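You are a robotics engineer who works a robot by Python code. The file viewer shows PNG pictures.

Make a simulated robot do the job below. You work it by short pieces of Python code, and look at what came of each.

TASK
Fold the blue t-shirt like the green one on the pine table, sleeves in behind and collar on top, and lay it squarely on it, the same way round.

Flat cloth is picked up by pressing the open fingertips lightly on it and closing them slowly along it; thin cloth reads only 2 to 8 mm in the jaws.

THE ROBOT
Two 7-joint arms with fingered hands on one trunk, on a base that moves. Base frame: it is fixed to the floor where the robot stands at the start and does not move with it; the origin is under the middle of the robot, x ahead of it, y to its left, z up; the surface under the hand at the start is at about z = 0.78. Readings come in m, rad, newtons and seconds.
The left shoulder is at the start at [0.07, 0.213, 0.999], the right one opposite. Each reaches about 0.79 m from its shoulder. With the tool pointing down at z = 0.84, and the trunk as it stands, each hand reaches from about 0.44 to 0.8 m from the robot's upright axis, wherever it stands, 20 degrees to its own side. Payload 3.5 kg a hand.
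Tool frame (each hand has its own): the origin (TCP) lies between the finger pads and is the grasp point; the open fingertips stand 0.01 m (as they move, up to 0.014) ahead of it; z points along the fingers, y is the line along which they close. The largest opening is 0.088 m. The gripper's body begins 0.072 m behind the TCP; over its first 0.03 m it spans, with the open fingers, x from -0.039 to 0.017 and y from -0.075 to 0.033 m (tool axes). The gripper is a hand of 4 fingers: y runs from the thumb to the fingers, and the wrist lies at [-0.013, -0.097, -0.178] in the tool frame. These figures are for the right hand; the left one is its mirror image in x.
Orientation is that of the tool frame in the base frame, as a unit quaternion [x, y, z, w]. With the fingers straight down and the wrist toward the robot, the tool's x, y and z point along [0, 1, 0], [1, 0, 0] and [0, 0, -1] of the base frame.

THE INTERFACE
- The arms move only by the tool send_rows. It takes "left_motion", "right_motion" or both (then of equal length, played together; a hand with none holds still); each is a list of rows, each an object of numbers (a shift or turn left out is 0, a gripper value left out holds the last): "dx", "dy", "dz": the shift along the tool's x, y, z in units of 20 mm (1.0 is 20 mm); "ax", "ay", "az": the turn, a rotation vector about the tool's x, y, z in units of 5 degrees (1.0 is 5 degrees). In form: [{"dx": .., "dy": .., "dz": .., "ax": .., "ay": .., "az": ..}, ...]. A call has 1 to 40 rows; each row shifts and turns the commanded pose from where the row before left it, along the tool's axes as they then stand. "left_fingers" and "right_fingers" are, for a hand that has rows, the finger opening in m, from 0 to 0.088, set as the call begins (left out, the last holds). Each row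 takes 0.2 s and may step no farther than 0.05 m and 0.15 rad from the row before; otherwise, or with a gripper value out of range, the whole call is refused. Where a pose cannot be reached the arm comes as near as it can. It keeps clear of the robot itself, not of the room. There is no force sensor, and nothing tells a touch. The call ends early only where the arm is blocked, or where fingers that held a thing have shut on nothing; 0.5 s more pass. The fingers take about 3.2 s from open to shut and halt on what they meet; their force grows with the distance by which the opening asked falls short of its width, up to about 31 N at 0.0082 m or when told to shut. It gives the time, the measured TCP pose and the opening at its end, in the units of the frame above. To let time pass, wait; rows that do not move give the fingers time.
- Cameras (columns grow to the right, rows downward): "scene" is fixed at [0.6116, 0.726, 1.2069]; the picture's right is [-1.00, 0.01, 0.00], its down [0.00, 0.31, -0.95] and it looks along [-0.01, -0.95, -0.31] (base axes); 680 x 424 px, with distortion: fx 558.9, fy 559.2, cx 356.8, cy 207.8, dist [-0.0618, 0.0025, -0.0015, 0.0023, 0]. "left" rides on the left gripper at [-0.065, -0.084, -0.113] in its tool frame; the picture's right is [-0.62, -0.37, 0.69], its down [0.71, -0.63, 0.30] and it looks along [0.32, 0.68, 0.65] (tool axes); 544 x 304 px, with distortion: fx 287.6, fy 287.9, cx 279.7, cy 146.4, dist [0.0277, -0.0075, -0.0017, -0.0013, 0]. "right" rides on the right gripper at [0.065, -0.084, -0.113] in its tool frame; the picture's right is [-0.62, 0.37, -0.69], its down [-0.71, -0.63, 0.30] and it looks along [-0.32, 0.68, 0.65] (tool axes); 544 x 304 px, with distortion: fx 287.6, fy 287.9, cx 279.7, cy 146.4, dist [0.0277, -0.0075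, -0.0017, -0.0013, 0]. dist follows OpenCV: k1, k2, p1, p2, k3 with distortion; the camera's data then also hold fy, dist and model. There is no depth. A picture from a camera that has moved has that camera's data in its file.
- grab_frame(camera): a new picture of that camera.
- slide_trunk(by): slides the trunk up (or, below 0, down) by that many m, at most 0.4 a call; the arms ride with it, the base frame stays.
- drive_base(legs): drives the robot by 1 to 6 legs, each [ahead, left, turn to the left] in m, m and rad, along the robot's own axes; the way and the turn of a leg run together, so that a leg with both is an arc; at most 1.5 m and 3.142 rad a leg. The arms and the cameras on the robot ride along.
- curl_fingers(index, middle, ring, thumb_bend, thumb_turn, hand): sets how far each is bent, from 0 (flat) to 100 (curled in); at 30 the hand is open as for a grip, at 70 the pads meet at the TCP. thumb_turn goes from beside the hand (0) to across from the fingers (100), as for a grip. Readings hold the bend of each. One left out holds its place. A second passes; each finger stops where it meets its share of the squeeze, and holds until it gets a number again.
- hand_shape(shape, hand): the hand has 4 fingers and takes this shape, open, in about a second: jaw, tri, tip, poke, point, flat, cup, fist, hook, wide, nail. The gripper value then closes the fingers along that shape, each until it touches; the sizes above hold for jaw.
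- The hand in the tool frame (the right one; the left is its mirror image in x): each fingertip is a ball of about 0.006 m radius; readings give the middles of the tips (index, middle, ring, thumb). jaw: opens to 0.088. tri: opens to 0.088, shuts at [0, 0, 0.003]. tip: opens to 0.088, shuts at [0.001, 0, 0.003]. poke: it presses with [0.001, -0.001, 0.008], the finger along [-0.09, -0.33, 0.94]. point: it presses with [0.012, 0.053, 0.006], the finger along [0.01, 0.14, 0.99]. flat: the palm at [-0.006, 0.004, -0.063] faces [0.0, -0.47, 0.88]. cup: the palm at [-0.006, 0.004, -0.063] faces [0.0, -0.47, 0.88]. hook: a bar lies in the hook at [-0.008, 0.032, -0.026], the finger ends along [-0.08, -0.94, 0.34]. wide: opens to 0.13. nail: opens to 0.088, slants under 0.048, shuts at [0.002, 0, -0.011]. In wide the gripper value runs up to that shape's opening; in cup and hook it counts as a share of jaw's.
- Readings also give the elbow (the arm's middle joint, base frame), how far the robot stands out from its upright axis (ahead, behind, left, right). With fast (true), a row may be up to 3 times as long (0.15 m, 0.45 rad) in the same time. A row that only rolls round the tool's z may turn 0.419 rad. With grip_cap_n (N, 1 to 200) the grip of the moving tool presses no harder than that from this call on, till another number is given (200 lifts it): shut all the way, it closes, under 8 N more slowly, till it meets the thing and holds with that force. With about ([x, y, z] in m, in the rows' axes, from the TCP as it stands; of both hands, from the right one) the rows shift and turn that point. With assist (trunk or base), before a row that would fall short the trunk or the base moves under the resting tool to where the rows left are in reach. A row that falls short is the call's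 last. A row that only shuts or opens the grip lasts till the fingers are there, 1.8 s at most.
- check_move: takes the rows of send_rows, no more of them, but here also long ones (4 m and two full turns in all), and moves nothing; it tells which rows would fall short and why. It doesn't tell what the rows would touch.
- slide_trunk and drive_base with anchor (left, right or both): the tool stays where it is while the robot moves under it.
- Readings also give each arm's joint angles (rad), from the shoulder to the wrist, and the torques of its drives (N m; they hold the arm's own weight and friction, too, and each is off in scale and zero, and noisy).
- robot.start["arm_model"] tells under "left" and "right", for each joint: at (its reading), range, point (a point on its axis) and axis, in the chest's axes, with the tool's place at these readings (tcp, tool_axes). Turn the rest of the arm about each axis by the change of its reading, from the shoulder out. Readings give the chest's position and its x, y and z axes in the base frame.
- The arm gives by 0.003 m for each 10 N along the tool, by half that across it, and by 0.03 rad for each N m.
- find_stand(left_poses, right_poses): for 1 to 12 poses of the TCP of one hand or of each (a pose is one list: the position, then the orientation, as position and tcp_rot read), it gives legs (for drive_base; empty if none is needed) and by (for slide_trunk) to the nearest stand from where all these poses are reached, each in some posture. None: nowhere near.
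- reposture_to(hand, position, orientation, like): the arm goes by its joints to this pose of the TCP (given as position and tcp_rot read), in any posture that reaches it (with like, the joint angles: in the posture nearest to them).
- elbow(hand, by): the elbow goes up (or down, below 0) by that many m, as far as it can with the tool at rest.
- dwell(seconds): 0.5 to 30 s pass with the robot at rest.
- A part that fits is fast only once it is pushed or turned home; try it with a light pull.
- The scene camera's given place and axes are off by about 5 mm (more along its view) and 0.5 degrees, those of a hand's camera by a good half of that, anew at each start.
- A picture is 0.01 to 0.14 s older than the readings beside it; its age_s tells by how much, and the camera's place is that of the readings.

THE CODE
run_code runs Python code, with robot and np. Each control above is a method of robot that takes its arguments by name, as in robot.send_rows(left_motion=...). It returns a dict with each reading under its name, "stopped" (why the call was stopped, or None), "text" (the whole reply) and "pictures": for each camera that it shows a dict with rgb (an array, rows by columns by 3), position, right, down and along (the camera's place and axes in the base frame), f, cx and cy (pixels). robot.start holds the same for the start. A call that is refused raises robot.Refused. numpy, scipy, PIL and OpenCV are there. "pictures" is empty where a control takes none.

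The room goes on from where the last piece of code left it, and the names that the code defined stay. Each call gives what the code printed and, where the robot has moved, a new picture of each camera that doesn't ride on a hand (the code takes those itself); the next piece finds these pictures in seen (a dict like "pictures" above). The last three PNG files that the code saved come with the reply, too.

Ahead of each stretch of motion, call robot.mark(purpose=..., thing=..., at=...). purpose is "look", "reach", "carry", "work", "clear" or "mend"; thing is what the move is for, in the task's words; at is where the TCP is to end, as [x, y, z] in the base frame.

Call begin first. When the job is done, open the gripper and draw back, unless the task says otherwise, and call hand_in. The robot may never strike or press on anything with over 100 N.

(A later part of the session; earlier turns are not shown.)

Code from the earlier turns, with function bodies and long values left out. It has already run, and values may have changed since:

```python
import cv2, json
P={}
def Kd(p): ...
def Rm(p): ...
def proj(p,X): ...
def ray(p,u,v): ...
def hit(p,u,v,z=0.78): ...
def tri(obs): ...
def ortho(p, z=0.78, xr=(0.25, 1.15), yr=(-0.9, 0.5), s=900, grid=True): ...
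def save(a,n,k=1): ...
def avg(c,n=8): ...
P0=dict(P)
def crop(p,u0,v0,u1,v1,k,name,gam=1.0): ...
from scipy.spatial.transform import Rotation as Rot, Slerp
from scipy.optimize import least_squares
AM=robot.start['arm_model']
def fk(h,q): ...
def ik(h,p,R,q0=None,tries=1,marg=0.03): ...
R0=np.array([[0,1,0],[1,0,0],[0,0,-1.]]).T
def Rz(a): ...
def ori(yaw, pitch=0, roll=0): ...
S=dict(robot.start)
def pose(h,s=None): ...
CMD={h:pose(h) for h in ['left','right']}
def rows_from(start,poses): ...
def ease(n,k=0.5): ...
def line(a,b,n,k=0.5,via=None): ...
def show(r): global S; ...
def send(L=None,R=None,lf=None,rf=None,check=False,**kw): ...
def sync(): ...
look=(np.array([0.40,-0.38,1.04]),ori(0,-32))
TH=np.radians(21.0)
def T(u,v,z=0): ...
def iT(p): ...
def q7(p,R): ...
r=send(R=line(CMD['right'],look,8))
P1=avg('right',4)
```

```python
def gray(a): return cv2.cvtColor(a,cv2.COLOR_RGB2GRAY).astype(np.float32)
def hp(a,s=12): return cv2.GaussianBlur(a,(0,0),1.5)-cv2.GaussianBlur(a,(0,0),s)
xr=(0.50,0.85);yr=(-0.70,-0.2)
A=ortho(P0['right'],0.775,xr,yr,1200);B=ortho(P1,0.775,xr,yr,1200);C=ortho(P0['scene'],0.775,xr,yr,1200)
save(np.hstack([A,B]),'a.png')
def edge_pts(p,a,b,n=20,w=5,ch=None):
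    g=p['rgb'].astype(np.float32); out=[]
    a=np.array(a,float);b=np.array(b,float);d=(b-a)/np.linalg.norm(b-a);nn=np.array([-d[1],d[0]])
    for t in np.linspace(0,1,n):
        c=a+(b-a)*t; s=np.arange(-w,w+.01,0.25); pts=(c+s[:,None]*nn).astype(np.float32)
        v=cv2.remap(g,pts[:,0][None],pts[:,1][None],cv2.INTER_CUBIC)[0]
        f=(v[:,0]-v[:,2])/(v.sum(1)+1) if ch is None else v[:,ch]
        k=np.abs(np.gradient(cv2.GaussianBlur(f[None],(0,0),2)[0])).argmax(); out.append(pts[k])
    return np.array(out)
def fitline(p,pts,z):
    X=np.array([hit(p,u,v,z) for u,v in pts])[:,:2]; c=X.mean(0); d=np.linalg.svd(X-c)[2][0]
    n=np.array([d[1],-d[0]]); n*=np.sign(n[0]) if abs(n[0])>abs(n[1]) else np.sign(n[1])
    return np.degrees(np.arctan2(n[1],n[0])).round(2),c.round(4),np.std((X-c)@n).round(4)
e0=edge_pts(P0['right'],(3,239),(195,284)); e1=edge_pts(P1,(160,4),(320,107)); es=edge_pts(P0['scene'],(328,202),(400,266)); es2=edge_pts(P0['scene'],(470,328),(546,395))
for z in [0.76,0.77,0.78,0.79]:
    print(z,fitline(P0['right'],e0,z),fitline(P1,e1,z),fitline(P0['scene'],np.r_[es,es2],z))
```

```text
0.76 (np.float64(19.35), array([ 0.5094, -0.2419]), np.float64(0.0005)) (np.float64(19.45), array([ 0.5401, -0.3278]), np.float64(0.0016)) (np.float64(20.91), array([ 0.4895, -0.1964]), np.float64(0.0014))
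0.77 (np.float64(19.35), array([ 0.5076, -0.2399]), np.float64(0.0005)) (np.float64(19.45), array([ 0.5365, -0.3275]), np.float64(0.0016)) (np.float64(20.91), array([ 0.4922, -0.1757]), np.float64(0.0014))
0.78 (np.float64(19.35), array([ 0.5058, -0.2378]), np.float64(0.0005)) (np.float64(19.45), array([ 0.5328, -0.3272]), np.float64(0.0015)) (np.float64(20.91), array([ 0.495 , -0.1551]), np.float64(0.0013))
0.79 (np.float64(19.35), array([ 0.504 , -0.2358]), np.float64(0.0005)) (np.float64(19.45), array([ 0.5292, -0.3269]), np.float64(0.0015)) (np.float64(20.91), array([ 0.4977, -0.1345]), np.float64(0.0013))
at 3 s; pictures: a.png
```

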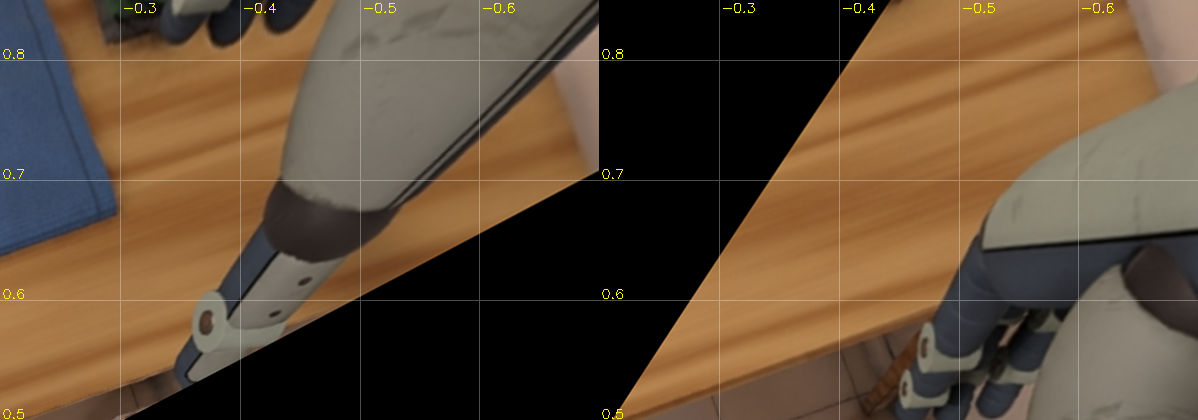

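```python
TH=np.radians(19.4)
def th(p,u,v,z=0.778): return iT(hit(p,u,v,z)).round(4)
for n,c,uv in [('hem far','right',(267.3,24.5)),('hem near','right',(229,181.5)),('side near','right',(0,76)),('far sleeve top','left',(283.5,38)),('far shoulder','left',(303,82)),('collar far','left',(329.5,120)),('collar near','left',(391.5,146.5)),('near shoulder','left',(503,141.5)),
  ('hem far','scene',(122.5,284)),('hem near','scene',(318.5,255.5)),('near shoulder','scene',(410,397.5)),('near sleeve top','scene',(469,345)),('near sleeve bot','scene',(400,316.5)),('near armpit','scene',(379.5,328)),('far armpit','scene',(120,378)),('far sleeve bot','scene',(89,375))]:
    print(n,c,th(P0[c],*uv))
def tips_world(s,h):
    p,R=pose(h,s); return np.array(s[h+'_fingertips'])@R.T+p
def mark_crop(p,X,box,k,name):
    u0,v0,u1,v1=box; a=cv2.resize(p['rgb'][v0:v1,u0:u1],None,fx=k,fy=k,interpolation=cv2.INTER_CUBIC)
    a=(255*(a/255.)**0.7).astype(np.uint8)
    for x,(u,v) in zip(X,proj(p,X)):
        d=(x-p['position'])@p['along']; cv2.circle(a,(int((u-u0+.5)*k),int((v-v0+.5)*k)),int(0.006/d*p['f']*k),(255,255,0),1)
    return a
s0=robot.start
a=mark_crop(P0['scene'],np.r_[tips_world(s0,'left'),tips_world(s0,'right')],(340,110,560,300),5,'')
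save(a,'a.png')
b=mark_crop(P0['right'],tips_world(s0,'right'),(180,100,360,304),3,''); c=mark_crop(P0['left'],tips_world(s0,'left'),(200,100,380,304),3,'')
save(np.hstack([c,b]),'b.png')
crop(P0['scene'],360,300,560,424,6,'c.png',0.8)
```

```text
hem far right [ 0.9042 -0.5019  0.778 ]
hem near right [ 0.5349 -0.5044  0.778 ]
side near right [ 0.5301 -0.241   0.778 ]
far sleeve top left [ 0.9801 -0.1132  0.778 ]
far shoulder left [ 0.858 -0.038  0.778]
collar far left [0.7588 0.0061 0.778 ]
collar near left [0.6458 0.0068 0.778 ]
near shoulder left [ 0.5457 -0.0389  0.778 ]
hem far scene [ 0.9037 -0.4781  0.778 ]
hem near scene [ 0.5442 -0.4846  0.778 ]
near shoulder scene [ 0.5637 -0.0272  0.778 ]
near sleeve top scene [ 0.4358 -0.1046  0.778 ]
near sleeve bot scene [ 0.4936 -0.2124  0.778 ]
near armpit scene [ 0.5363 -0.1914  0.778 ]
far armpit scene [ 0.8986 -0.1861  0.778 ]
far sleeve bot scene [ 0.9377 -0.2058  0.778 ]
at 3 s; pictures: a.png, b.png, c.png
```

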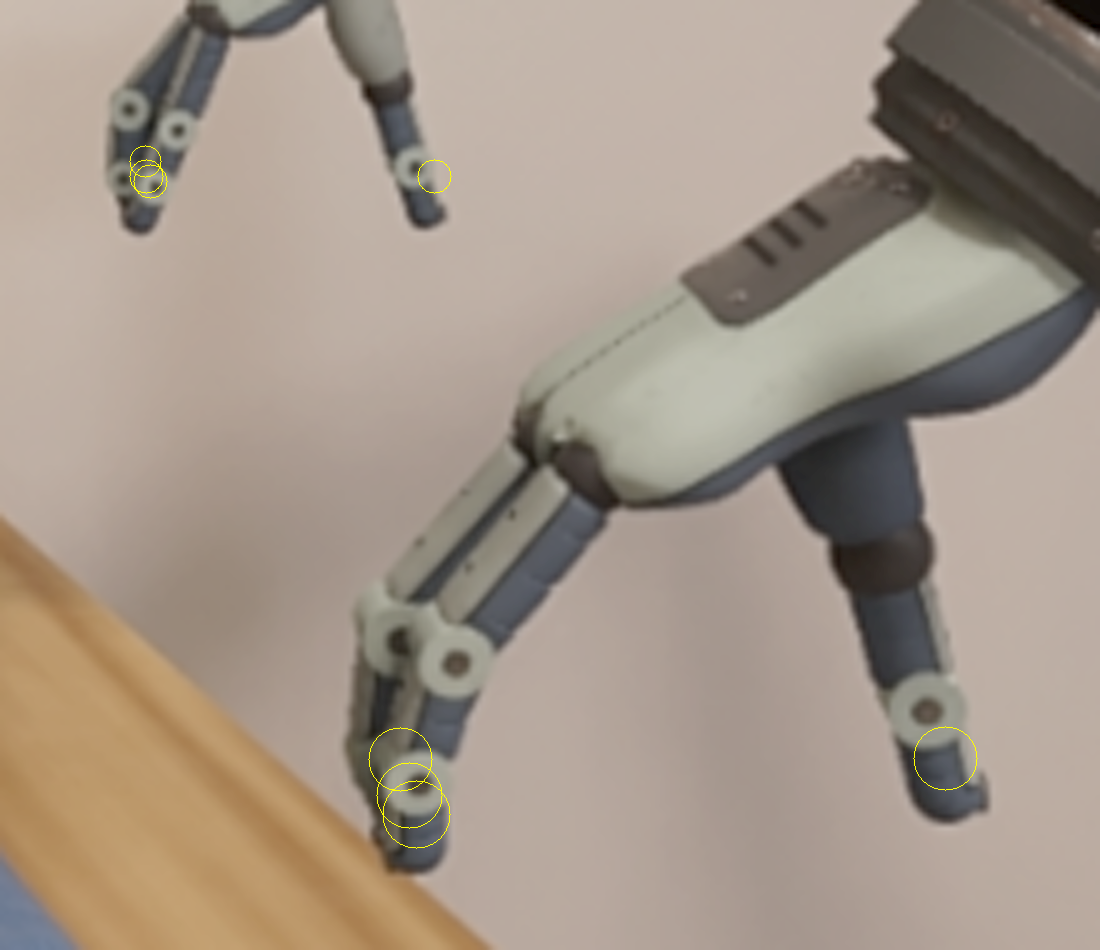

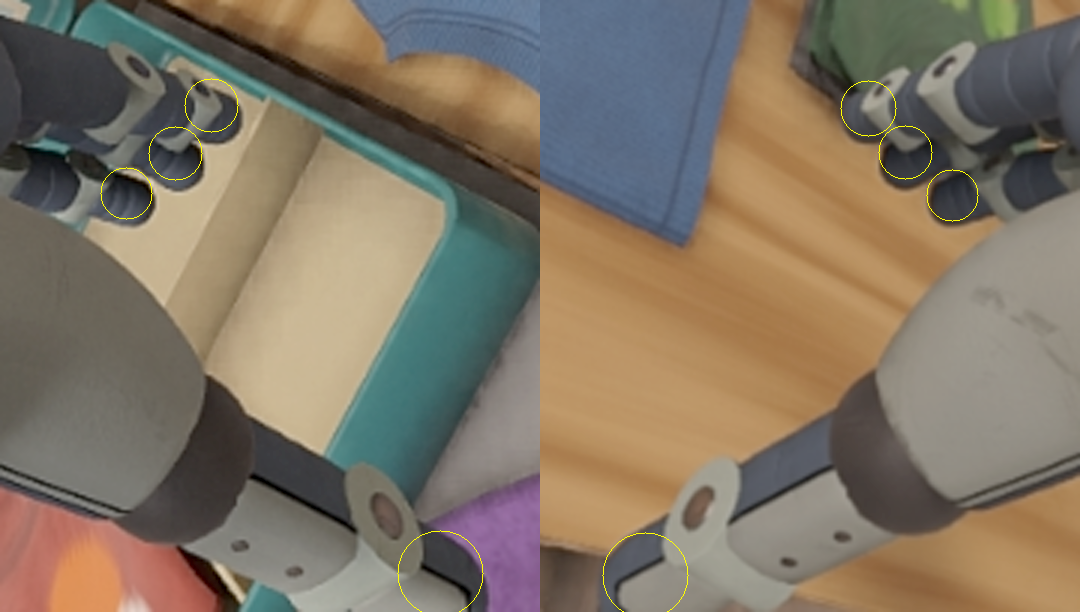

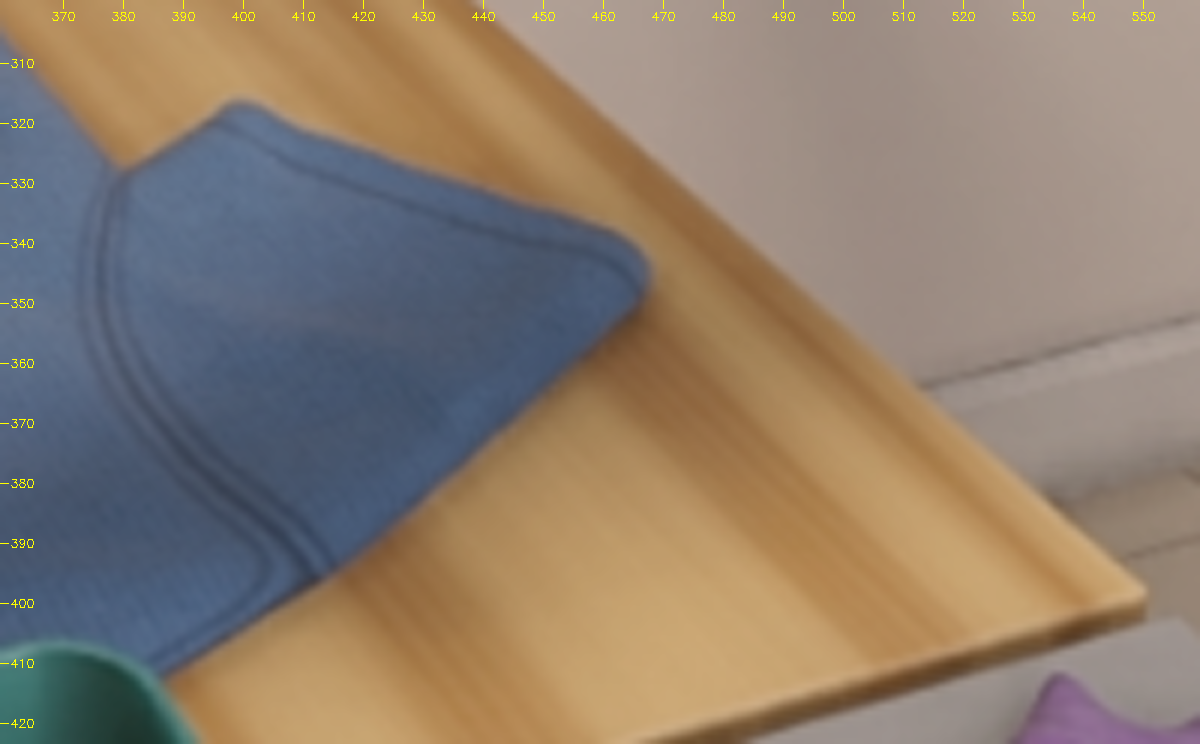

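```python
def corr(p,d):
    q=dict(p); R=Rm(p); q['position']=np.array(p['position'])+R.T@d[3:6]
    R2=Rot.from_rotvec(d[:3]).as_matrix()@R; q['right'],q['down'],q['along']=R2; return q
# observations: name -> list of (camera, picture, u, v)
OBS={'hemfar':[('right',P0['right'],267.3,24.5),('scene',P0['scene'],122.5,284)],
 'hemnear':[('right',P0['right'],229,181.5),('scene',P0['scene'],318.5,255.5)],
 'nshoulder':[('left',P0['left'],503,141.5),('scene',P0['scene'],413,396)],
 'rw':[('scene',P0['scene'],156,238.5),('right',P0['right'],317.5,78)],
 'rl':[('scene',P0['scene'],157,246),('right',P0['right'],302.5,63.5)],
 'rr':[('scene',P0['scene'],154,229),('right',P0['right'],333,89.5)]}
ONPLANE={'hemfar':0.002,'hemnear':0.002,'nshoulder':0.002}
tl,tr=tips_world(s0,'left'),tips_world(s0,'right')
KNOWN=[('scene',P0['scene'],tl[2],422.5,277.9,3.0),('scene',P0['scene'],tl[3],528.5,267.5,3.0),('scene',P0['scene'],tr[0],367.3,152.9,1.7),('scene',P0['scene'],tr[3],424.7,151.5,1.7)]
el=edge_pts(P0['left'],(400,170),(540,232),n=6)
LINES=[('right',P0['right'],e0[::4]),('scene',P0['scene'],np.r_[es[::5],es2[::5]])]
def BA():
    names=list(OBS); X0=[tri([(p,u,v) for c,p,u,v in OBS[n]])[0] for n in names]
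    def f(x):
        D={'scene':x[0:6],'left':x[6:12],'right':x[12:18]}; z=x[18]; r=[]
        r+=list(D['scene']/np.array([.007,.007,.007,.004,.004,.008]))
        for h in ['left','right']: r+=list(D[h]/np.array([.005,.005,.005,.003,.003,.004]))
        r.append((z-0.78)/0.01)
        for i,n in enumerate(names):
            X=x[21+3*i:24+3*i]
            for c,p,u,v in OBS[n]: r+=list((proj(corr(p,D[c]),X)[0]-[u,v])/0.8)
            if n in ONPLANE: r.append((X[2]-z-ONPLANE[n])/0.001)
        for c,p,X,u,v,s in KNOWN: r+=list((proj(corr(p,D[c]),X)[0]-[u,v])/s)
        for c,p,pts in LINES:
            pc=corr(p,D[c])
            for u,v in pts:
                X=hit(pc,u,v,z); r.append((X[0]*np.cos(x[19])+X[1]*np.sin(x[19])-x[20])/0.003)
        return np.array(r)
    x0=np.r_[np.zeros(18),0.78,TH,0.4,np.ravel(X0)]
    s=least_squares(f,x0,x_scale=0.005); x=s.x
    print('cost',s.cost,'z',x[18],'sd',np.sqrt(np.linalg.inv(s.jac.T@s.jac)[18,18]),'th',np.degrees(x[19]),'edge',x[20])
    D={'scene':x[0:6],'left':x[6:12],'right':x[12:18]}
    for c in D: print(c,np.degrees(D[c][:3]).round(2),(D[c][3:]*1000).round(1))
    for i,n in enumerate(names): print(n,iT(x[21+3*i:24+3*i]).round(4))
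    return D,x[18]
DC,ZT=BA()
def orthoT(p,z,ur=(0.35,1.05),vr=(-0.92,0.1),s=1200,grid=0.05,gam=0.8):
    H=int((ur[1]-ur[0])*s);W=int((vr[1]-vr[0])*s)
    us=ur[1]-(np.arange(H)+.5)/s; vs=vr[1]-(np.arange(W)+.5)/s
    U,V=np.meshgrid(us,vs,indexing='ij')
    X=np.stack([U.ravel()*np.cos(TH)-V.ravel()*np.sin(TH),U.ravel()*np.sin(TH)+V.ravel()*np.cos(TH),np.full(U.size,z)],1)
    uv=proj(p,X).astype(np.float32)
    im=cv2.remap(p['rgb'],uv[:,0].reshape(H,W),uv[:,1].reshape(H,W),cv2.INTER_CUBIC)
    im=(255*(im/255.)**gam).astype(np.uint8)
    if grid:
        ov=im.copy()
        for x in np.arange(np.ceil(ur[0]/grid)*grid,ur[1],grid):
            r=int((ur[1]-x)*s); cv2.line(ov,(0,r),(W,r),(255,255,255),1)
            for o in (im,ov): cv2.putText(o,f'{x:.2f}',(2,r-2),0,0.4,(255,255,0),1)
        for y in np.arange(np.ceil(vr[0]/grid)*grid,vr[1],grid):
            c=int((vr[1]-y)*s); cv2.line(ov,(c,0),(c,H),(255,255,255),1)
            for o in (im,ov): cv2.putText(o,f'{y:.2f}',(c+2,12),0,0.4,(255,255,0),1)
        im=cv2.addWeighted(im,0.78,ov,0.22,0)
    return im
def C(c,p): return corr(p,DC[c])
a=orthoT(C('scene',P0['scene']),ZT+0.002); b=orthoT(C('left',P0['left']),ZT+.002); c=orthoT(C('right',P0['right']),ZT+.002)
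save(a,'a.png'); m=(b.sum(2)>200)[...,None]; save(np.where(m,b,c),'b.png')
a=orthoT(C('scene',P0['scene']),ZT+0.035,(0.6,0.98),(-0.85,-0.48),1600);c=orthoT(C('right',P0['right']),ZT+0.035,(0.6,0.98),(-0.85,-0.48),1600); save(np.hstack([a,c]),'c.png')
```

```text
cost 4.802076566390908 z 0.7764777119027066 sd 0.0029593885402669374 th 20.189166177501598 edge 0.39328545591388914
scene [-0.49 -0.22  0.02] [-0.3 -1.9 -0.2]
left [-0.08  0.16  0.06] [-2.2 -1.7  2.9]
right [0.05 0.04 0.07] [0.4 0.5 2.1]
hemfar [ 0.9003 -0.5017  0.7784]
hemnear [ 0.534 -0.505  0.779]
nshoulder [ 0.551  -0.0394  0.7782]
rw [ 0.8363 -0.6388  0.8076]
rl [ 0.8351 -0.5875  0.81  ]
rr [ 0.8389 -0.6895  0.8111]
at 3 s; pictures: a.png, b.png, c.png
```

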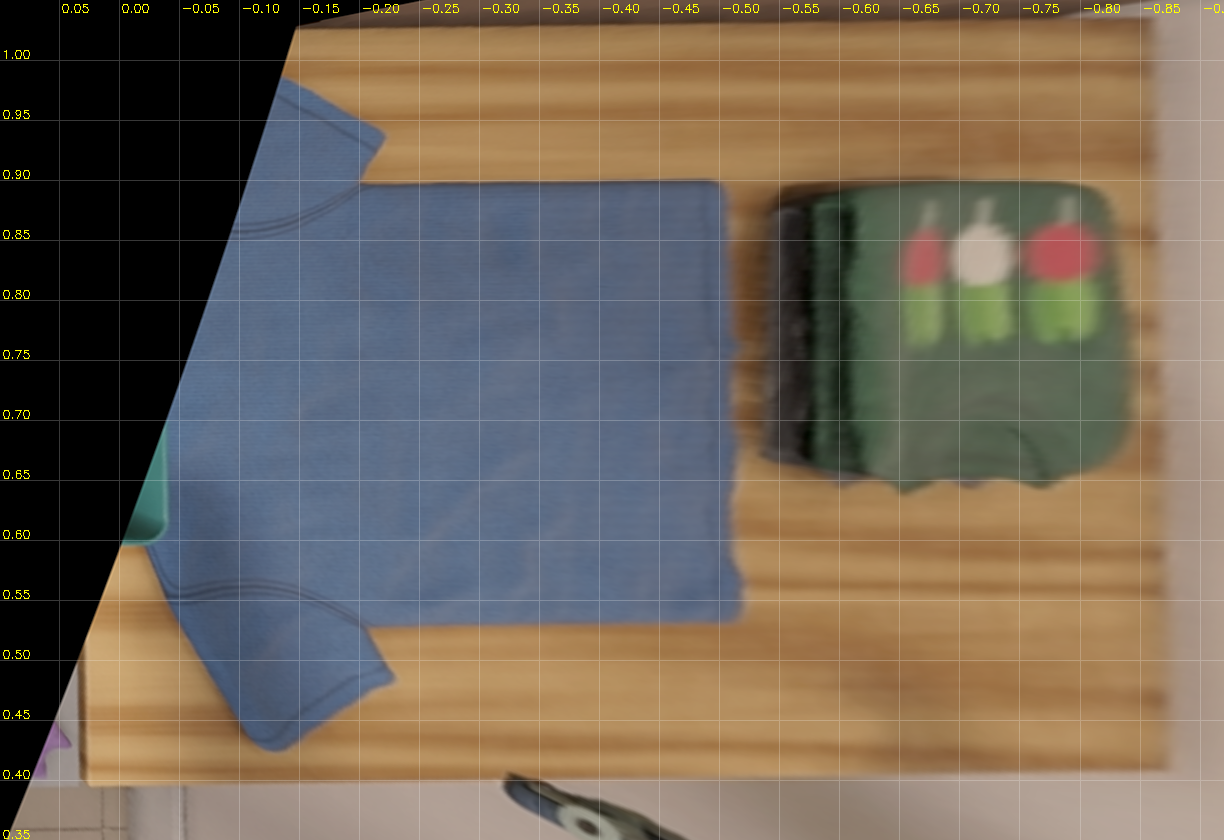

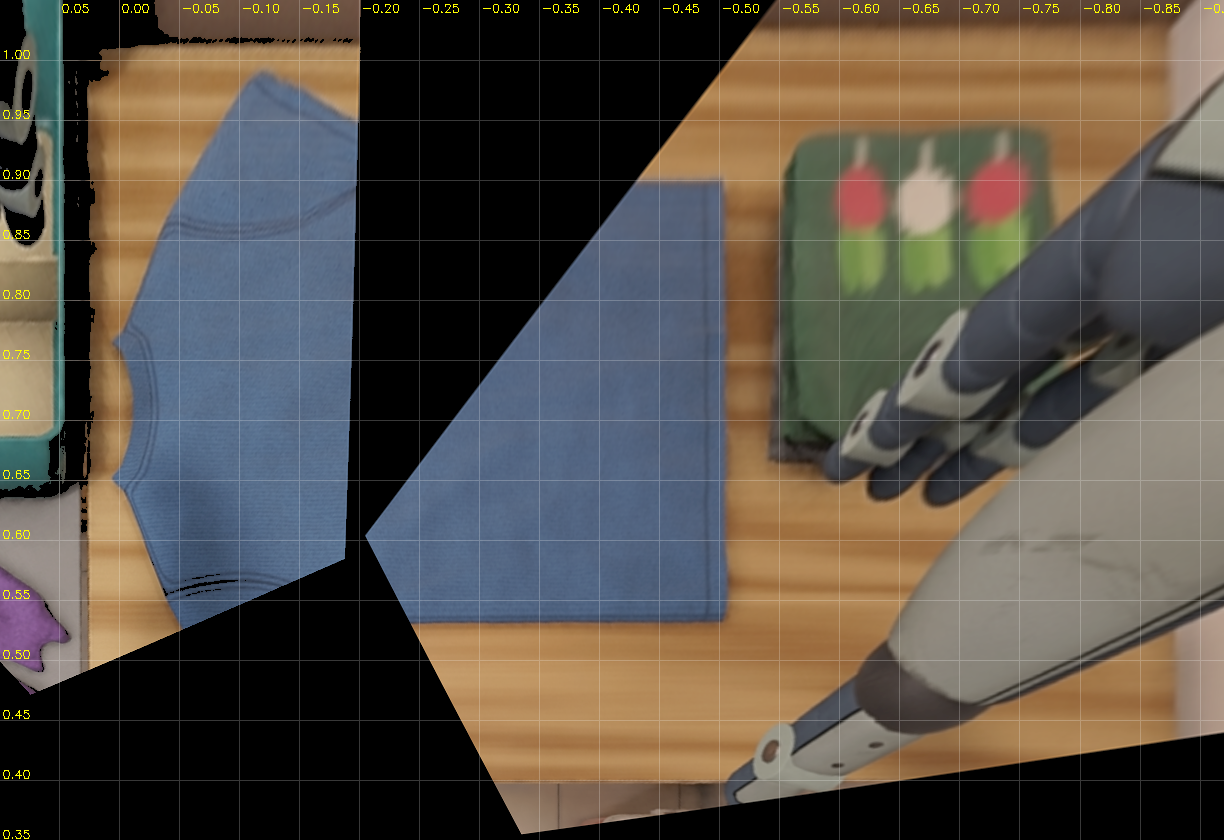

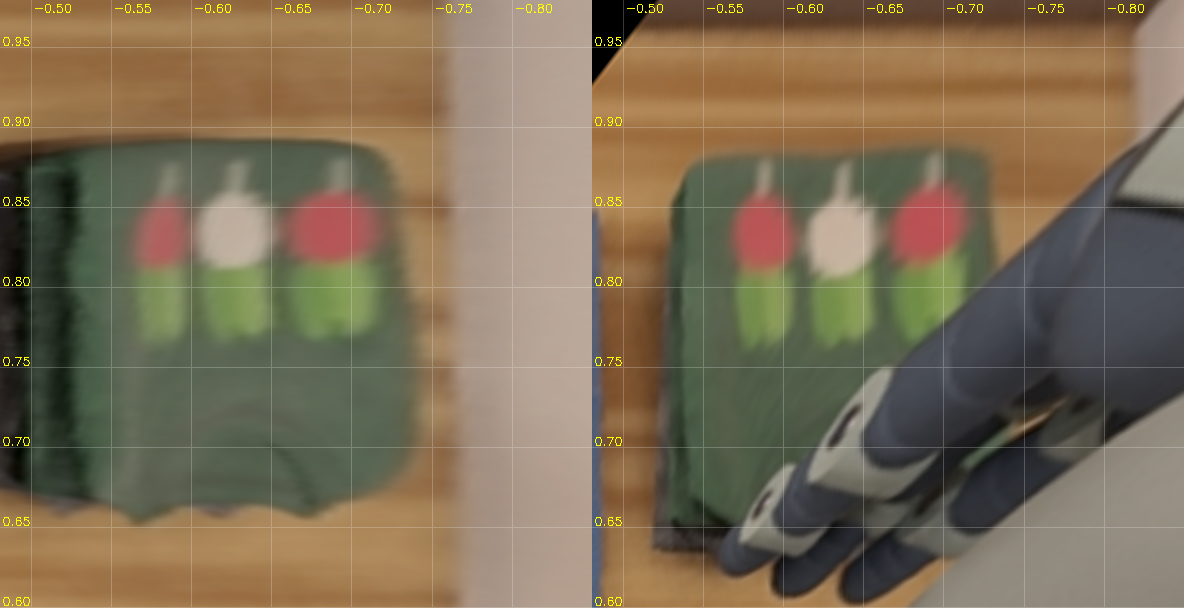

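```python
THd=np.degrees(TH)
def chest_pose(p,R,stand):
    u,v,hd,z=stand; Rb=Rz(THd+hd); o=T(u,v,z)
    return Rb.T@(p-o),Rb.T@R
def TP(u,v,z,yaw=0,pitch=0,roll=0): return (T(u,v,z),ori(THd+yaw,pitch,roll))
def reach(h,poses,stand,q0=None,verbose=False):
    q=np.array(S[h+'_joint angles']) if q0 is None else q0; out=[]
    rg=np.array(AM[h]['range'])
    for p,R in poses:
        e,q=ik(h,*chest_pose(p,R,stand),q0=q,tries=3); out.append(round(e*1000))
        if verbose: print(h,iT(p).round(3),round(e*1000,1),q.round(2),'elbow',fk(h,q)[2][3].round(2))
    return out
nearL=[TP(0.46,-0.15,0.79),TP(0.6,-0.15,0.92),TP(0.76,-0.15,0.80),TP(0.76,-0.15,0.80,0,-15),TP(0.76,-0.15,0.80,0,-30)]
nearR=[TP(0.555,-0.475,0.79),TP(0.61,-0.475,0.84),TP(0.68,-0.475,0.80),TP(0.68,-0.475,0.80,0,-15),TP(0.68,-0.475,0.80,0,-30)]
farL=[TP(0.955,-0.15,0.79),TP(0.94,-0.15,0.79),TP(0.92,-0.15,0.79),TP(0.81,-0.15,0.92,0,15),TP(0.68,-0.15,0.81,0,35)]
farR=[TP(0.875,-0.475,0.79),TP(0.81,-0.475,0.85,0,15),TP(0.75,-0.475,0.80,0,35)]
for u in [0.06,0.10,0.14,0.18,0.22]:
    for z in [1.0,1.1,1.2]:
        st=(u,-0.24,0,z); print(st,reach('left',nearL,st),reach('right',nearR,st))
for u in [0.2,0.22,0.24]:
    for hd in [0,-12]:
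      for z in [1.0,1.1]:
        st=(u,-0.245,hd,z); print(st,reach('left',farL,st),reach('right',farR,st))
for uv in [(185,190),(162,205),(205,117),(217,111)]:
    print([iT(hit(P1,*uv,z=z)).round(3) for z in (0.1,0.26)])
print('leg',iT(hit(P1,70,10,0)),iT(hit(P1,72,5,0)),iT(hit(P1,56,3,0)))
```

```text
(0.06, -0.24, 0, 1.0) [0, 0, 0, 3, 39] [0, 0, 0, 0, 0]
(0.06, -0.24, 0, 1.1) [0, 0, 0, 9, 45] [0, 0, 0, 0, 0]
(0.06, -0.24, 0, 1.2) [0, 0, 0, 29, 62] [0, 0, 0, 0, 1]
(0.1, -0.24, 0, 1.0) [12, 0, 0, 0, 11] [0, 0, 0, 0, 0]
(0.1, -0.24, 0, 1.1) [0, 0, 0, 0, 17] [0, 0, 0, 0, 0]
(0.1, -0.24, 0, 1.2) [0, 0, 0, 0, 34] [0, 0, 0, 0, 0]
(0.14, -0.24, 0, 1.0) [37, 0, 0, 0, 0] [0, 0, 0, 0, 0]
(0.14, -0.24, 0, 1.1) [10, 0, 0, 0, 0] [0, 0, 0, 0, 0]
(0.14, -0.24, 0, 1.2) [0, 0, 0, 0, 7] [0, 0, 0, 0, 0]
(0.18, -0.24, 0, 1.0) [59, 0, 0, 0, 0] [21, 0, 0, 0, 0]
(0.18, -0.24, 0, 1.1) [31, 0, 0, 0, 0] [0, 0, 0, 0, 0]
(0.18, -0.24, 0, 1.2) [0, 0, 0, 0, 0] [0, 0, 0, 0, 0]
(0.22, -0.24, 0, 1.0) [76, 0, 0, 0, 0] [50, 11, 0, 0, 0]
(0.22, -0.24, 0, 1.1) [51, 1, 0, 0, 0] [22, 1, 0, 0, 0]
(0.22, -0.24, 0, 1.2) [0, 0, 0, 0, 0] [0, 0, 0, 0, 0]
(0.2, -0.245, 0, 1.0) [7, 0, 0, 0, 0] [0, 0, 0]
(0.2, -0.245, 0, 1.1) [18, 7, 0, 0, 11] [0, 0, 0]
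(0.2, -0.245, -12, 1.0) [0, 0, 0, 0, 17] [0, 0, 0]
(0.2, -0.245, -12, 1.1) [0, 0, 0, 0, 0] [0, 0, 0]
(0.22, -0.245, 0, 1.0) [0, 0, 0, 0, 0] [0, 0, 0]
(0.22, -0.245, 0, 1.1) [3, 0, 0, 0, 28] [0, 0, 0]
(0.22, -0.245, -12, 1.0) [0, 0, 0, 0, 32] [0, 0, 0]
(0.22, -0.245, -12, 1.1) [0, 0, 0, 0, 0] [0, 0, 0]
(0.24, -0.245, 0, 1.0) [0, 0, 0, 0, 3] [0, 0, 0]
(0.24, -0.245, 0, 1.1) [0, 0, 0, 0, 0] [0, 0, 0]
(0.24, -0.245, -12, 1.0) [0, 0, 0, 0, 47] [0, 0, 0]
(0.24, -0.245, -12, 1.1) [0, 0, 0, 0, 0] [0, 0, 0]
[array([ 0.089, -0.616,  0.1  ]), array([ 0.115, -0.588,  0.26 ])]
[array([ 0.012, -0.569,  0.1  ]), array([ 0.049, -0.548,  0.26 ])]
[array([ 0.357, -0.56 ,  0.1  ]), array([ 0.343, -0.54 ,  0.26 ])]
[array([ 0.397, -0.588,  0.1  ]), array([ 0.377, -0.564,  0.26 ])]
leg [ 0.4701749  -0.04021605  0.        ] [ 0.48785755 -0.03799603  0.        ] [ 0.46728575 -0.0012509   0.        ]
at 3 s; pictures: none, as the robot has not moved
```

```python
def base(): return np.array(S['robot x, y, heading'])
def leg_to(u,v,hd):
    b=base(); d=T(u,v)[:2]-b[:2]; t=np.radians(THd+hd)-b[2]; a=-(b[2]+t/2)
    l=np.array([[np.cos(a),-np.sin(a)],[np.sin(a),np.cos(a)]])@d/np.sinc(t/2/np.pi)
    return [float(l[0]),float(l[1]),float(t)]
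def after(r):
    global S
    S=dict(S); S.update({k:v for k,v in r.items() if k!='pictures'}); sync(); show(r)
    b=base(); print('base in table frame',iT([b[0],b[1],0]).round(3),np.degrees(b[2])-THd)
robot.mark(purpose='reach',thing='the near sleeve and hem of the blue t-shirt',at=[float(x) for x in T(0.46,-0.15,0.79)])
after(robot.slide_trunk(by=0.1))
l=leg_to(0.09,-0.235,0); print(l)
after(robot.drive_base(legs=[l]))
PL=avg('left',4);PR=avg('right',4); P2={'left':PL,'right':PR}
save(np.vstack([PL['rgb'],PR['rgb']]),'a.png',1.8)
save(orthoT(C('right',PR),ZT+0.035,(0.5,1.0),(-0.9,-0.4),1600),'b.png')
```

```text
t 4.6 stopped None base [0.0005, -0.0001, 0.003] chest z 1.0991 out [0.56, 0.26, 0.32, 0.44]
left [0.4986 0.2547 1.0978] err mm [0. 0. 0.] rot err [0. 0. 0.] w 0.0877 q [2.869, -0.321, -0.627, 1.915, -0.733, -0.379, 0.119] tq [9.13, 0.76, -2.71, -4.76, 0.0, 0.3, -0.08]
right [ 0.4001 -0.3796  1.1389] err mm [0. 0. 0.] rot err [0. 0. 0.] w 0.0877 q [2.916, 0.398, 0.087, 1.433, 1.197, -1.136, -1.201] tq [9.82, -5.68, 2.25, -4.67, 0.05, -0.07, -0.07]
base in table frame [ 0. -0.  0.] -19.228112661460752
[0.12810804835786077, -0.2175041930522787, 0.3355938748868999]
t 7.8 stopped None base [0.1639, -0.1984, 0.33] chest z 1.0994 out [0.56, 0.26, 0.32, 0.44]
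left [0.553  0.2087 1.0988] err mm [0. 0. 0.] rot err [0. 0. 0.] w 0.0877 q [2.909, -0.272, -0.552, 1.923, -0.639, -0.398, 0.084] tq [8.84, -0.4, -2.31, -4.47, -0.01, 0.39, -0.06]
right [ 0.6673 -0.4238  1.1402] err mm [0. 0. 0.] rot err [0. 0. 0.] w 0.0877 q [2.92, 0.398, 0.086, 1.435, 1.199, -1.136, -1.203] tq [9.35, -4.74, 2.6, -4.7, 0.04, 0.11, -0.01]
base in table frame [ 0.089 -0.242  0.   ] -0.4923927606828329
at 8 s; pictures: scene, a.png, b.png
```

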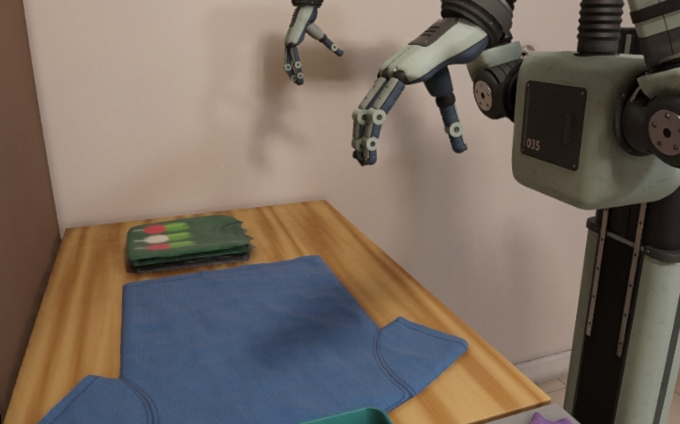

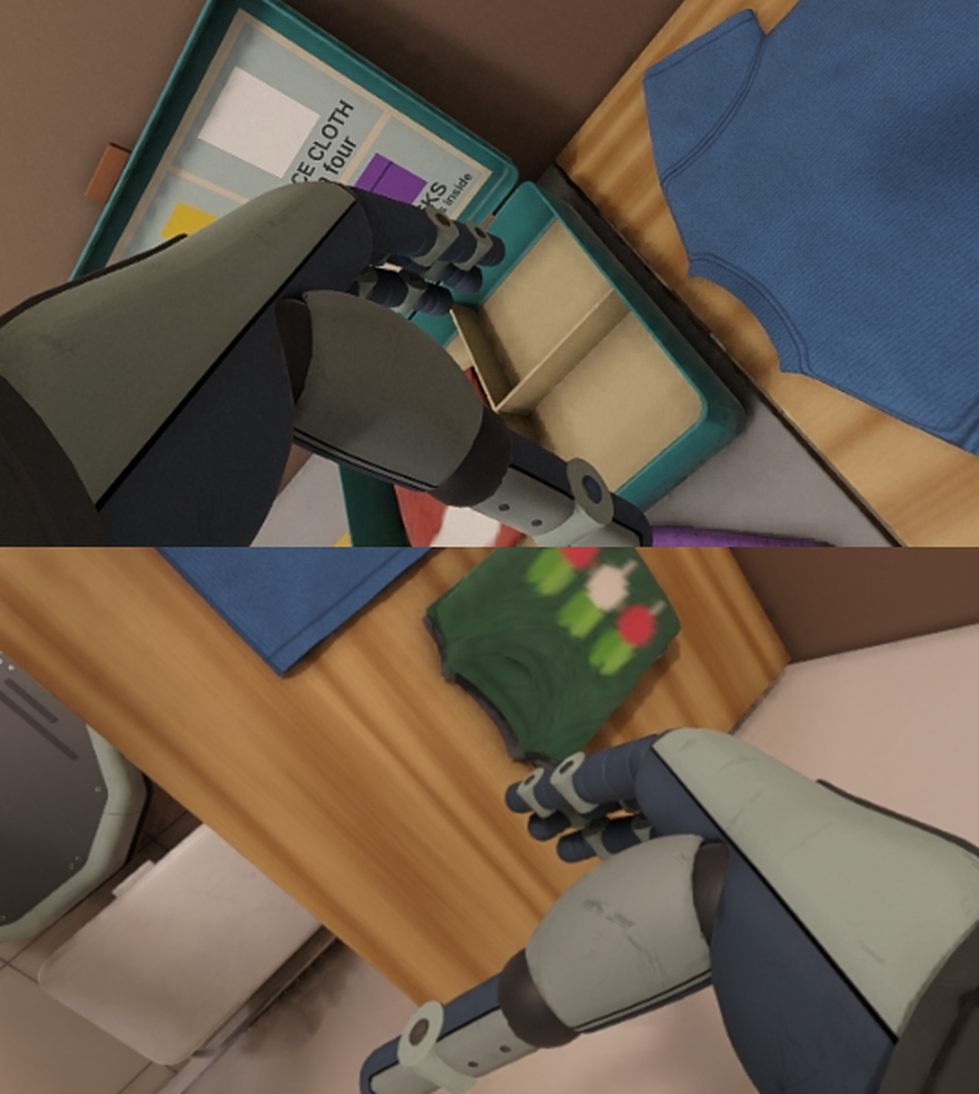

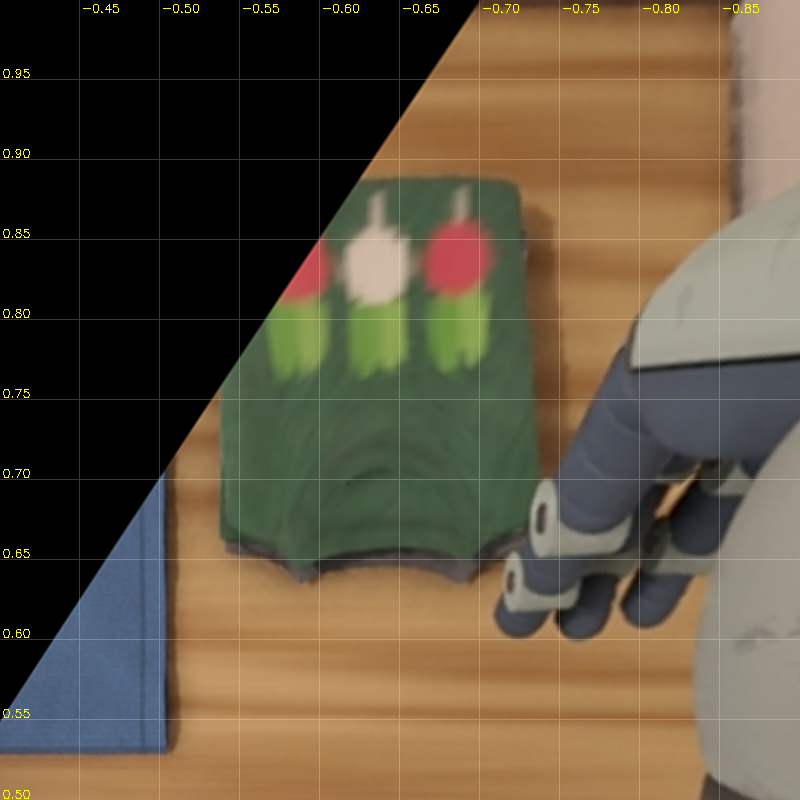

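```python
hl=TP(0.481,-0.148,0.83); hr=TP(0.563,-0.475,0.83)
Lp=line(CMD['left'],hl,14,via=T(0.50,-0.13,1.0)); Rp=line(CMD['right'],hr,14,via=T(0.56,-0.49,1.0))
c=send(Lp,Rp,check=True); print(c['text'])
if c['text'].startswith('every row') or 'short' not in c['text']:
    r=send(Lp,Rp,lf=0.05,rf=0.04)
    print(r['left_fingertips'],r['right_fingertips'],r['left_bend'],r['right_bend'])
def cams(n=3,name='a.png',k=1.8):
    global PL,PR,PS
    PL=C('left',avg('left',n));PR=C('right',avg('right',n));PS=C('scene',avg('scene',n))
    save((255*(np.vstack([PL['rgb'],PR['rgb']])/255.)**0.75).astype(np.uint8),name,k)
cams()
save(np.hstack([orthoT(PL,ZT+.002,(0.38,0.7),(-0.32,-0.02),1800),orthoT(PR,ZT+.002,(0.43,0.75),(-0.6,-0.3),1800)]),'b.png')
```

```text
left hand would fall short: row 3, 4, 5, 6, 7, 8, 9 (row 3: the arm would meet the robot's body; short by 0.024 m and 0.0 rad; another posture of the arm reaches the last pose; with assist the robot looks for a place from which the rows are in reach)
left fingertips at the last pose, as now bent (base frame): [[0.55, 0.032, 0.828], [0.546, 0.046, 0.827], [0.541, 0.059, 0.83], [0.455, 0.004, 0.829]]
right fingertips at the last pose, as now bent (base frame): [[0.733, -0.24, 0.828], [0.739, -0.253, 0.828], [0.744, -0.266, 0.831], [0.642, -0.277, 0.829]]
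Traceback (most recent call last):
  File "code12", line 13, in <module>
    save(np.hstack([orthoT(PL,ZT+.002,(0.38,0.7),(-0.32,-0.02),1800),orthoT(PR,ZT+.002,(0.43,0.75),(-0.6,-0.3),1800)]),'b.png')
         ~~~~~~~~~^^^^^^^^^^^^^^^^^^^^^^^^^^^^^^^^^^^^^^^^^^^^^^^^^^^^^^^^^^^^^^^^^^^^^^^^^^^^^^^^^^^^^^^^^^^^^^^^^^^^
ValueError: all the input array dimensions except for the concatenation axis must match exactly, but along dimension 0, the array at index 0 has size 575 and the array at index 1 has size 576
at 8 s; pictures: scene, a.png
```

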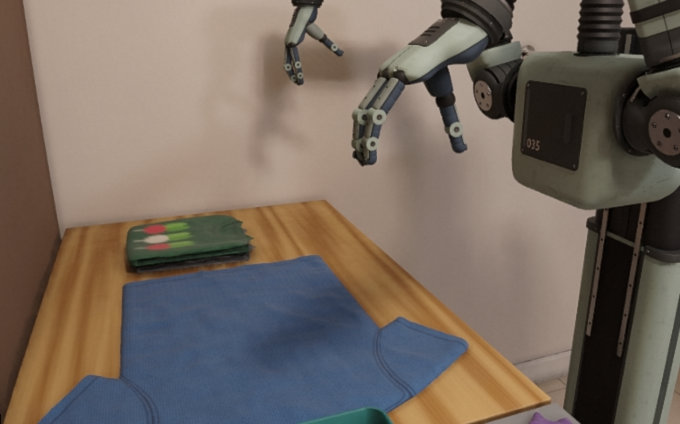

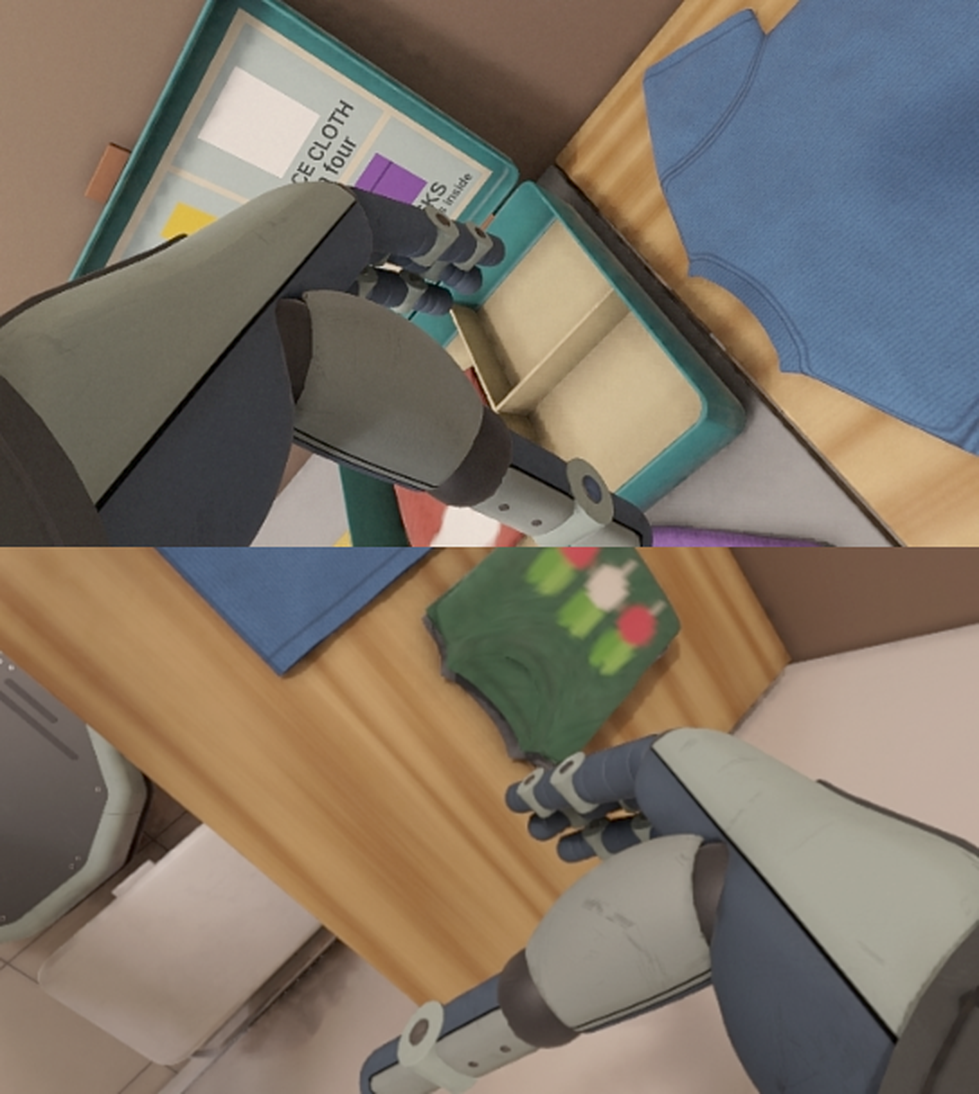

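```python
def orthoT2(p,z,uc,vc,size=0.3,s=1800,**k): 
    e=1e-6; return orthoT(p,z,(uc-size/2,uc+size/2+e),(vc-size/2,vc+size/2+e),s,**k)
def ok(c): return 'every row is in reach' in c['text']
for via in [T(0.58,-0.02,0.86),T(0.6,-0.05,0.88),T(0.6,-0.1,0.92)]:
    Lp=line(CMD['left'],hl,14,via=via)
    c=send(Lp,Rp,check=True); print(c['text'].split('\n')[0])
print(c.keys())
```

```text
every row is in reach
every row is in reach
every row is in reach
dict_keys(['stopped', 'text', 'every row is in reach', 'left fingertips at the last pose, as now bent (base frame)', 'right fingertips at the last pose, as now bent (base frame)', 'pictures'])
at 8 s; pictures: scene
```

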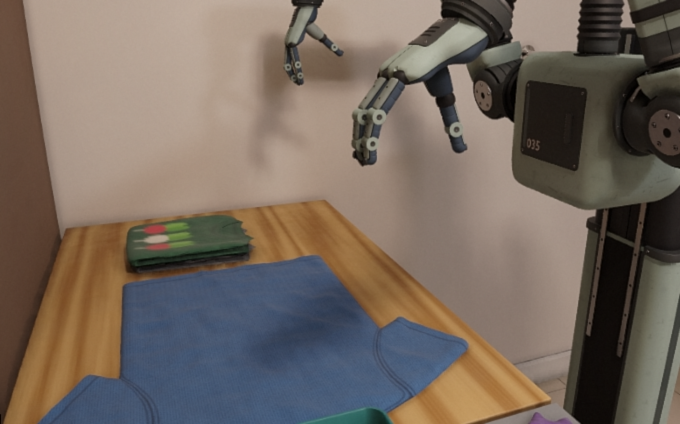

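```python
Lp=line(CMD['left'],hl,14,via=T(0.6,-0.1,0.92))
r=send(Lp,Rp,lf=0.05,rf=0.04)
print(r['left_fingertips'],r['right_fingertips'],r['left_bend'],r['right_bend'])
cams()
save(np.hstack([orthoT2(PL,ZT+.002,0.52,-0.17),orthoT2(PR,ZT+.002,0.58,-0.45)]),'b.png')
```

```text
t 11.6 stopped None base [0.1639, -0.1985, 0.33] chest z 1.0999 out [0.53, 0.26, 0.27, 0.47]
left [0.5019 0.0206 0.8306] err mm [-0.9  0.4  0.6] rot err [-0.2  0.3 -0.2] w 0.0493 q [2.396, -0.199, 0.543, 2.426, 0.599, 0.564, 0.651] tq [9.9, 2.9, 0.37, -0.72, 0.39, 0.38, -0.08]
right [ 0.6888 -0.2606  0.8295] err mm [-0.   0.4 -0.5] rot err [ 0.   0.3 -0. ] w 0.0406 q [2.267, 0.7, 0.461, 2.19, 0.567, 0.499, -0.386] tq [11.48, -3.28, 4.24, -1.12, -0.23, 0.4, -0.02]
[[-0.0048, 0.0314, 0.0047], [0.009, 0.0308, 0.0027], [0.0228, 0.0319, 0.0001], [-0.0004, -0.0323, 0.0016]] [[0.0046, 0.0258, 0.0027], [-0.0078, 0.0262, 0.0035], [-0.0227, 0.0268, 0.0002], [-0.0006, -0.0269, 0.0019]] [47.0, 47.0, 47.0, 48.0, 100.0] [52.0, 52.0, 52.0, 51.0, 100.0]
at 12 s; pictures: scene, a.png, b.png
```

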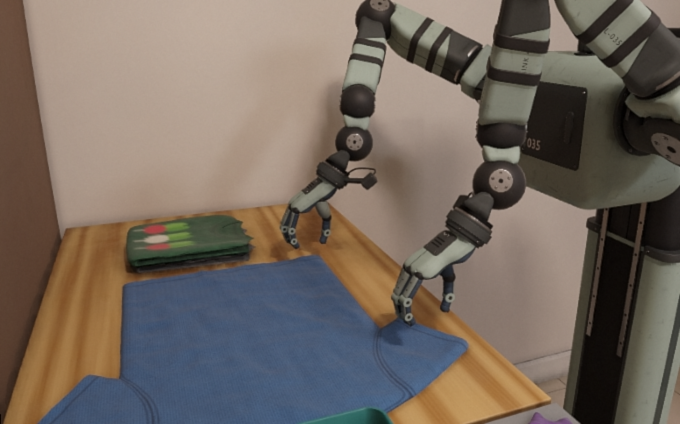

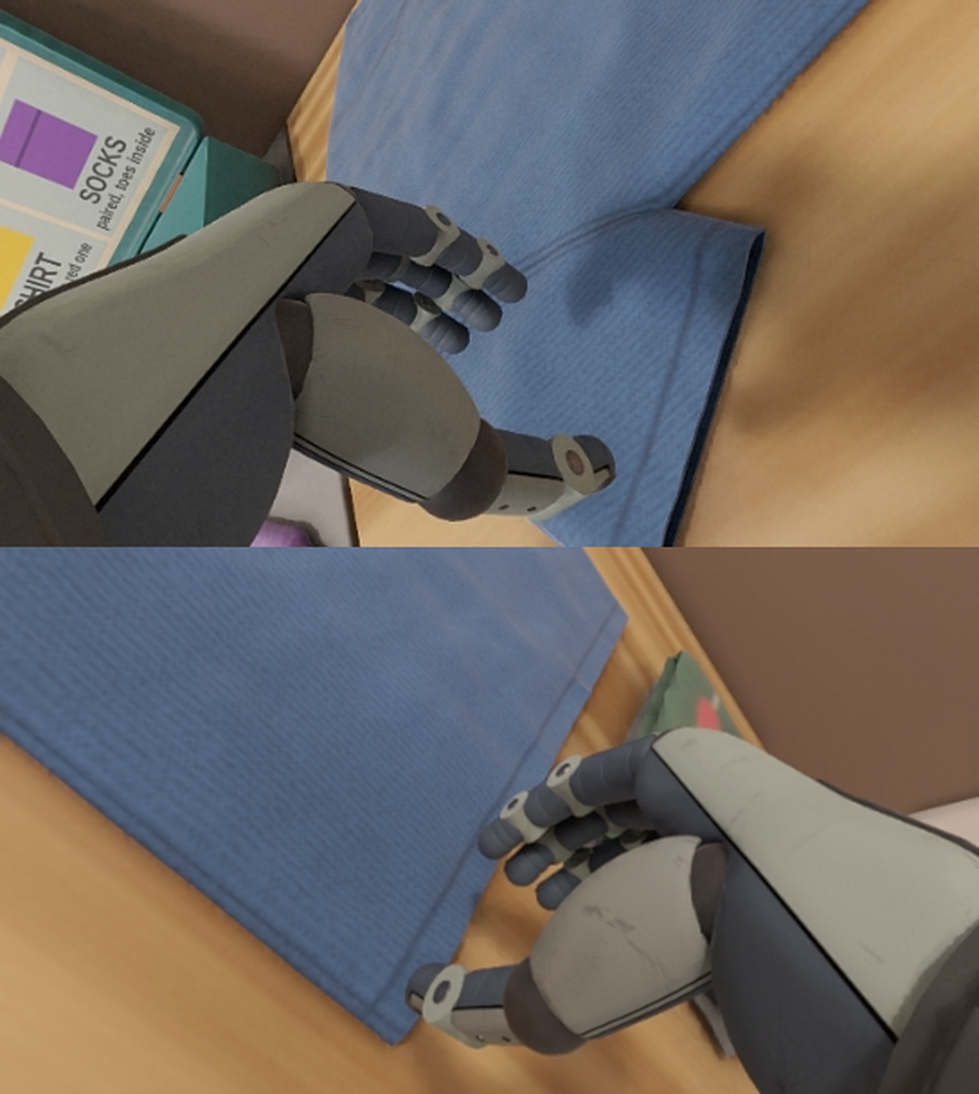

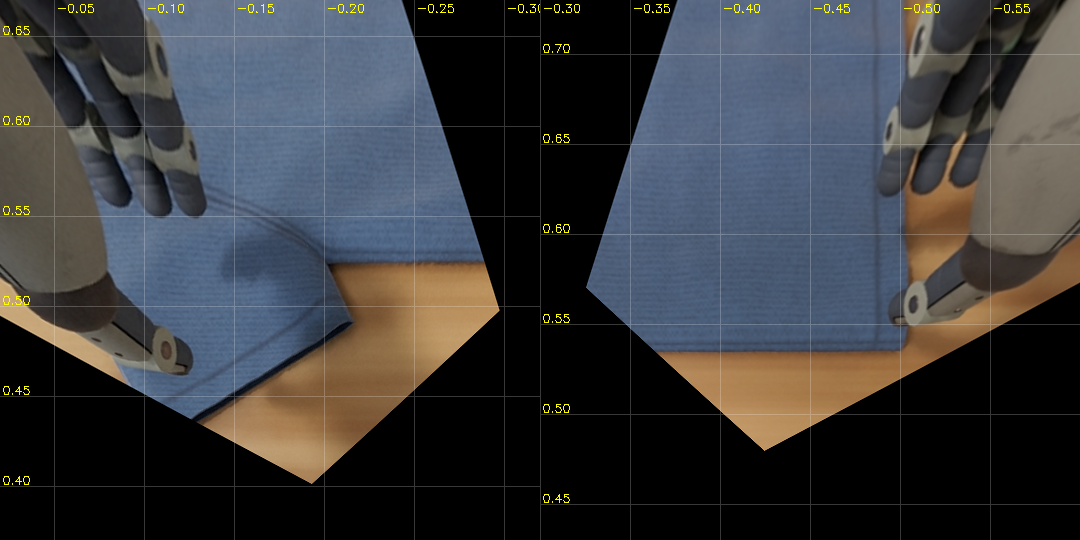

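```python
def tips(r):
    for h in ['left','right']:
        print(h,'tips z tool',[t[2] for t in r[h+'_fingertips']],'y',[t[1] for t in r[h+'_fingertips']],'bend',r[h+'_bend'])
gl=TP(0.482,-0.136,0.789); gr=TP(0.568,-0.472,0.789)
r=send(line(CMD['left'],gl,5,via=T(0.482,-0.136,0.81)),line(CMD['right'],gr,5,via=T(0.568,-0.472,0.81))); tips(r)
cams()
crop(PS,270,200,490,380,5,'b.png',0.8)
```

```text
t 13.2 stopped None base [0.1639, -0.1985, 0.33] chest z 1.0998 out [0.53, 0.26, 0.27, 0.46]
left [0.4984 0.0321 0.7894] err mm [-1.4  0.3  0.4] rot err [-0.3  0.2  0.2] w 0.0493 q [2.203, -0.182, 0.485, 2.372, 0.66, 0.698, 0.646] tq [10.18, 1.66, 1.08, -0.51, 0.5, 0.19, -0.02]
right [ 0.693  -0.2556  0.792 ] err mm [0.5 0.9 3. ] rot err [ 0.1 -0.3 -0. ] w 0.0403 q [2.126, 0.672, 0.459, 2.122, 0.475, 0.578, -0.435] tq [9.33, -2.28, 2.83, -0.1, 0.0, -0.28, -0.05]
left tips z tool [0.0047, 0.0027, 0.0001, 0.0016] y [0.0314, 0.0308, 0.0319, -0.0323] bend [47.0, 47.0, 47.0, 48.0, 100.0]
right tips z tool [0.0024, 0.0035, 0.0004, 0.0019] y [0.0253, 0.0262, 0.0252, -0.0269] bend [53.0, 52.0, 52.0, 51.0, 100.0]
at 13 s; pictures: scene, a.png, b.png
```

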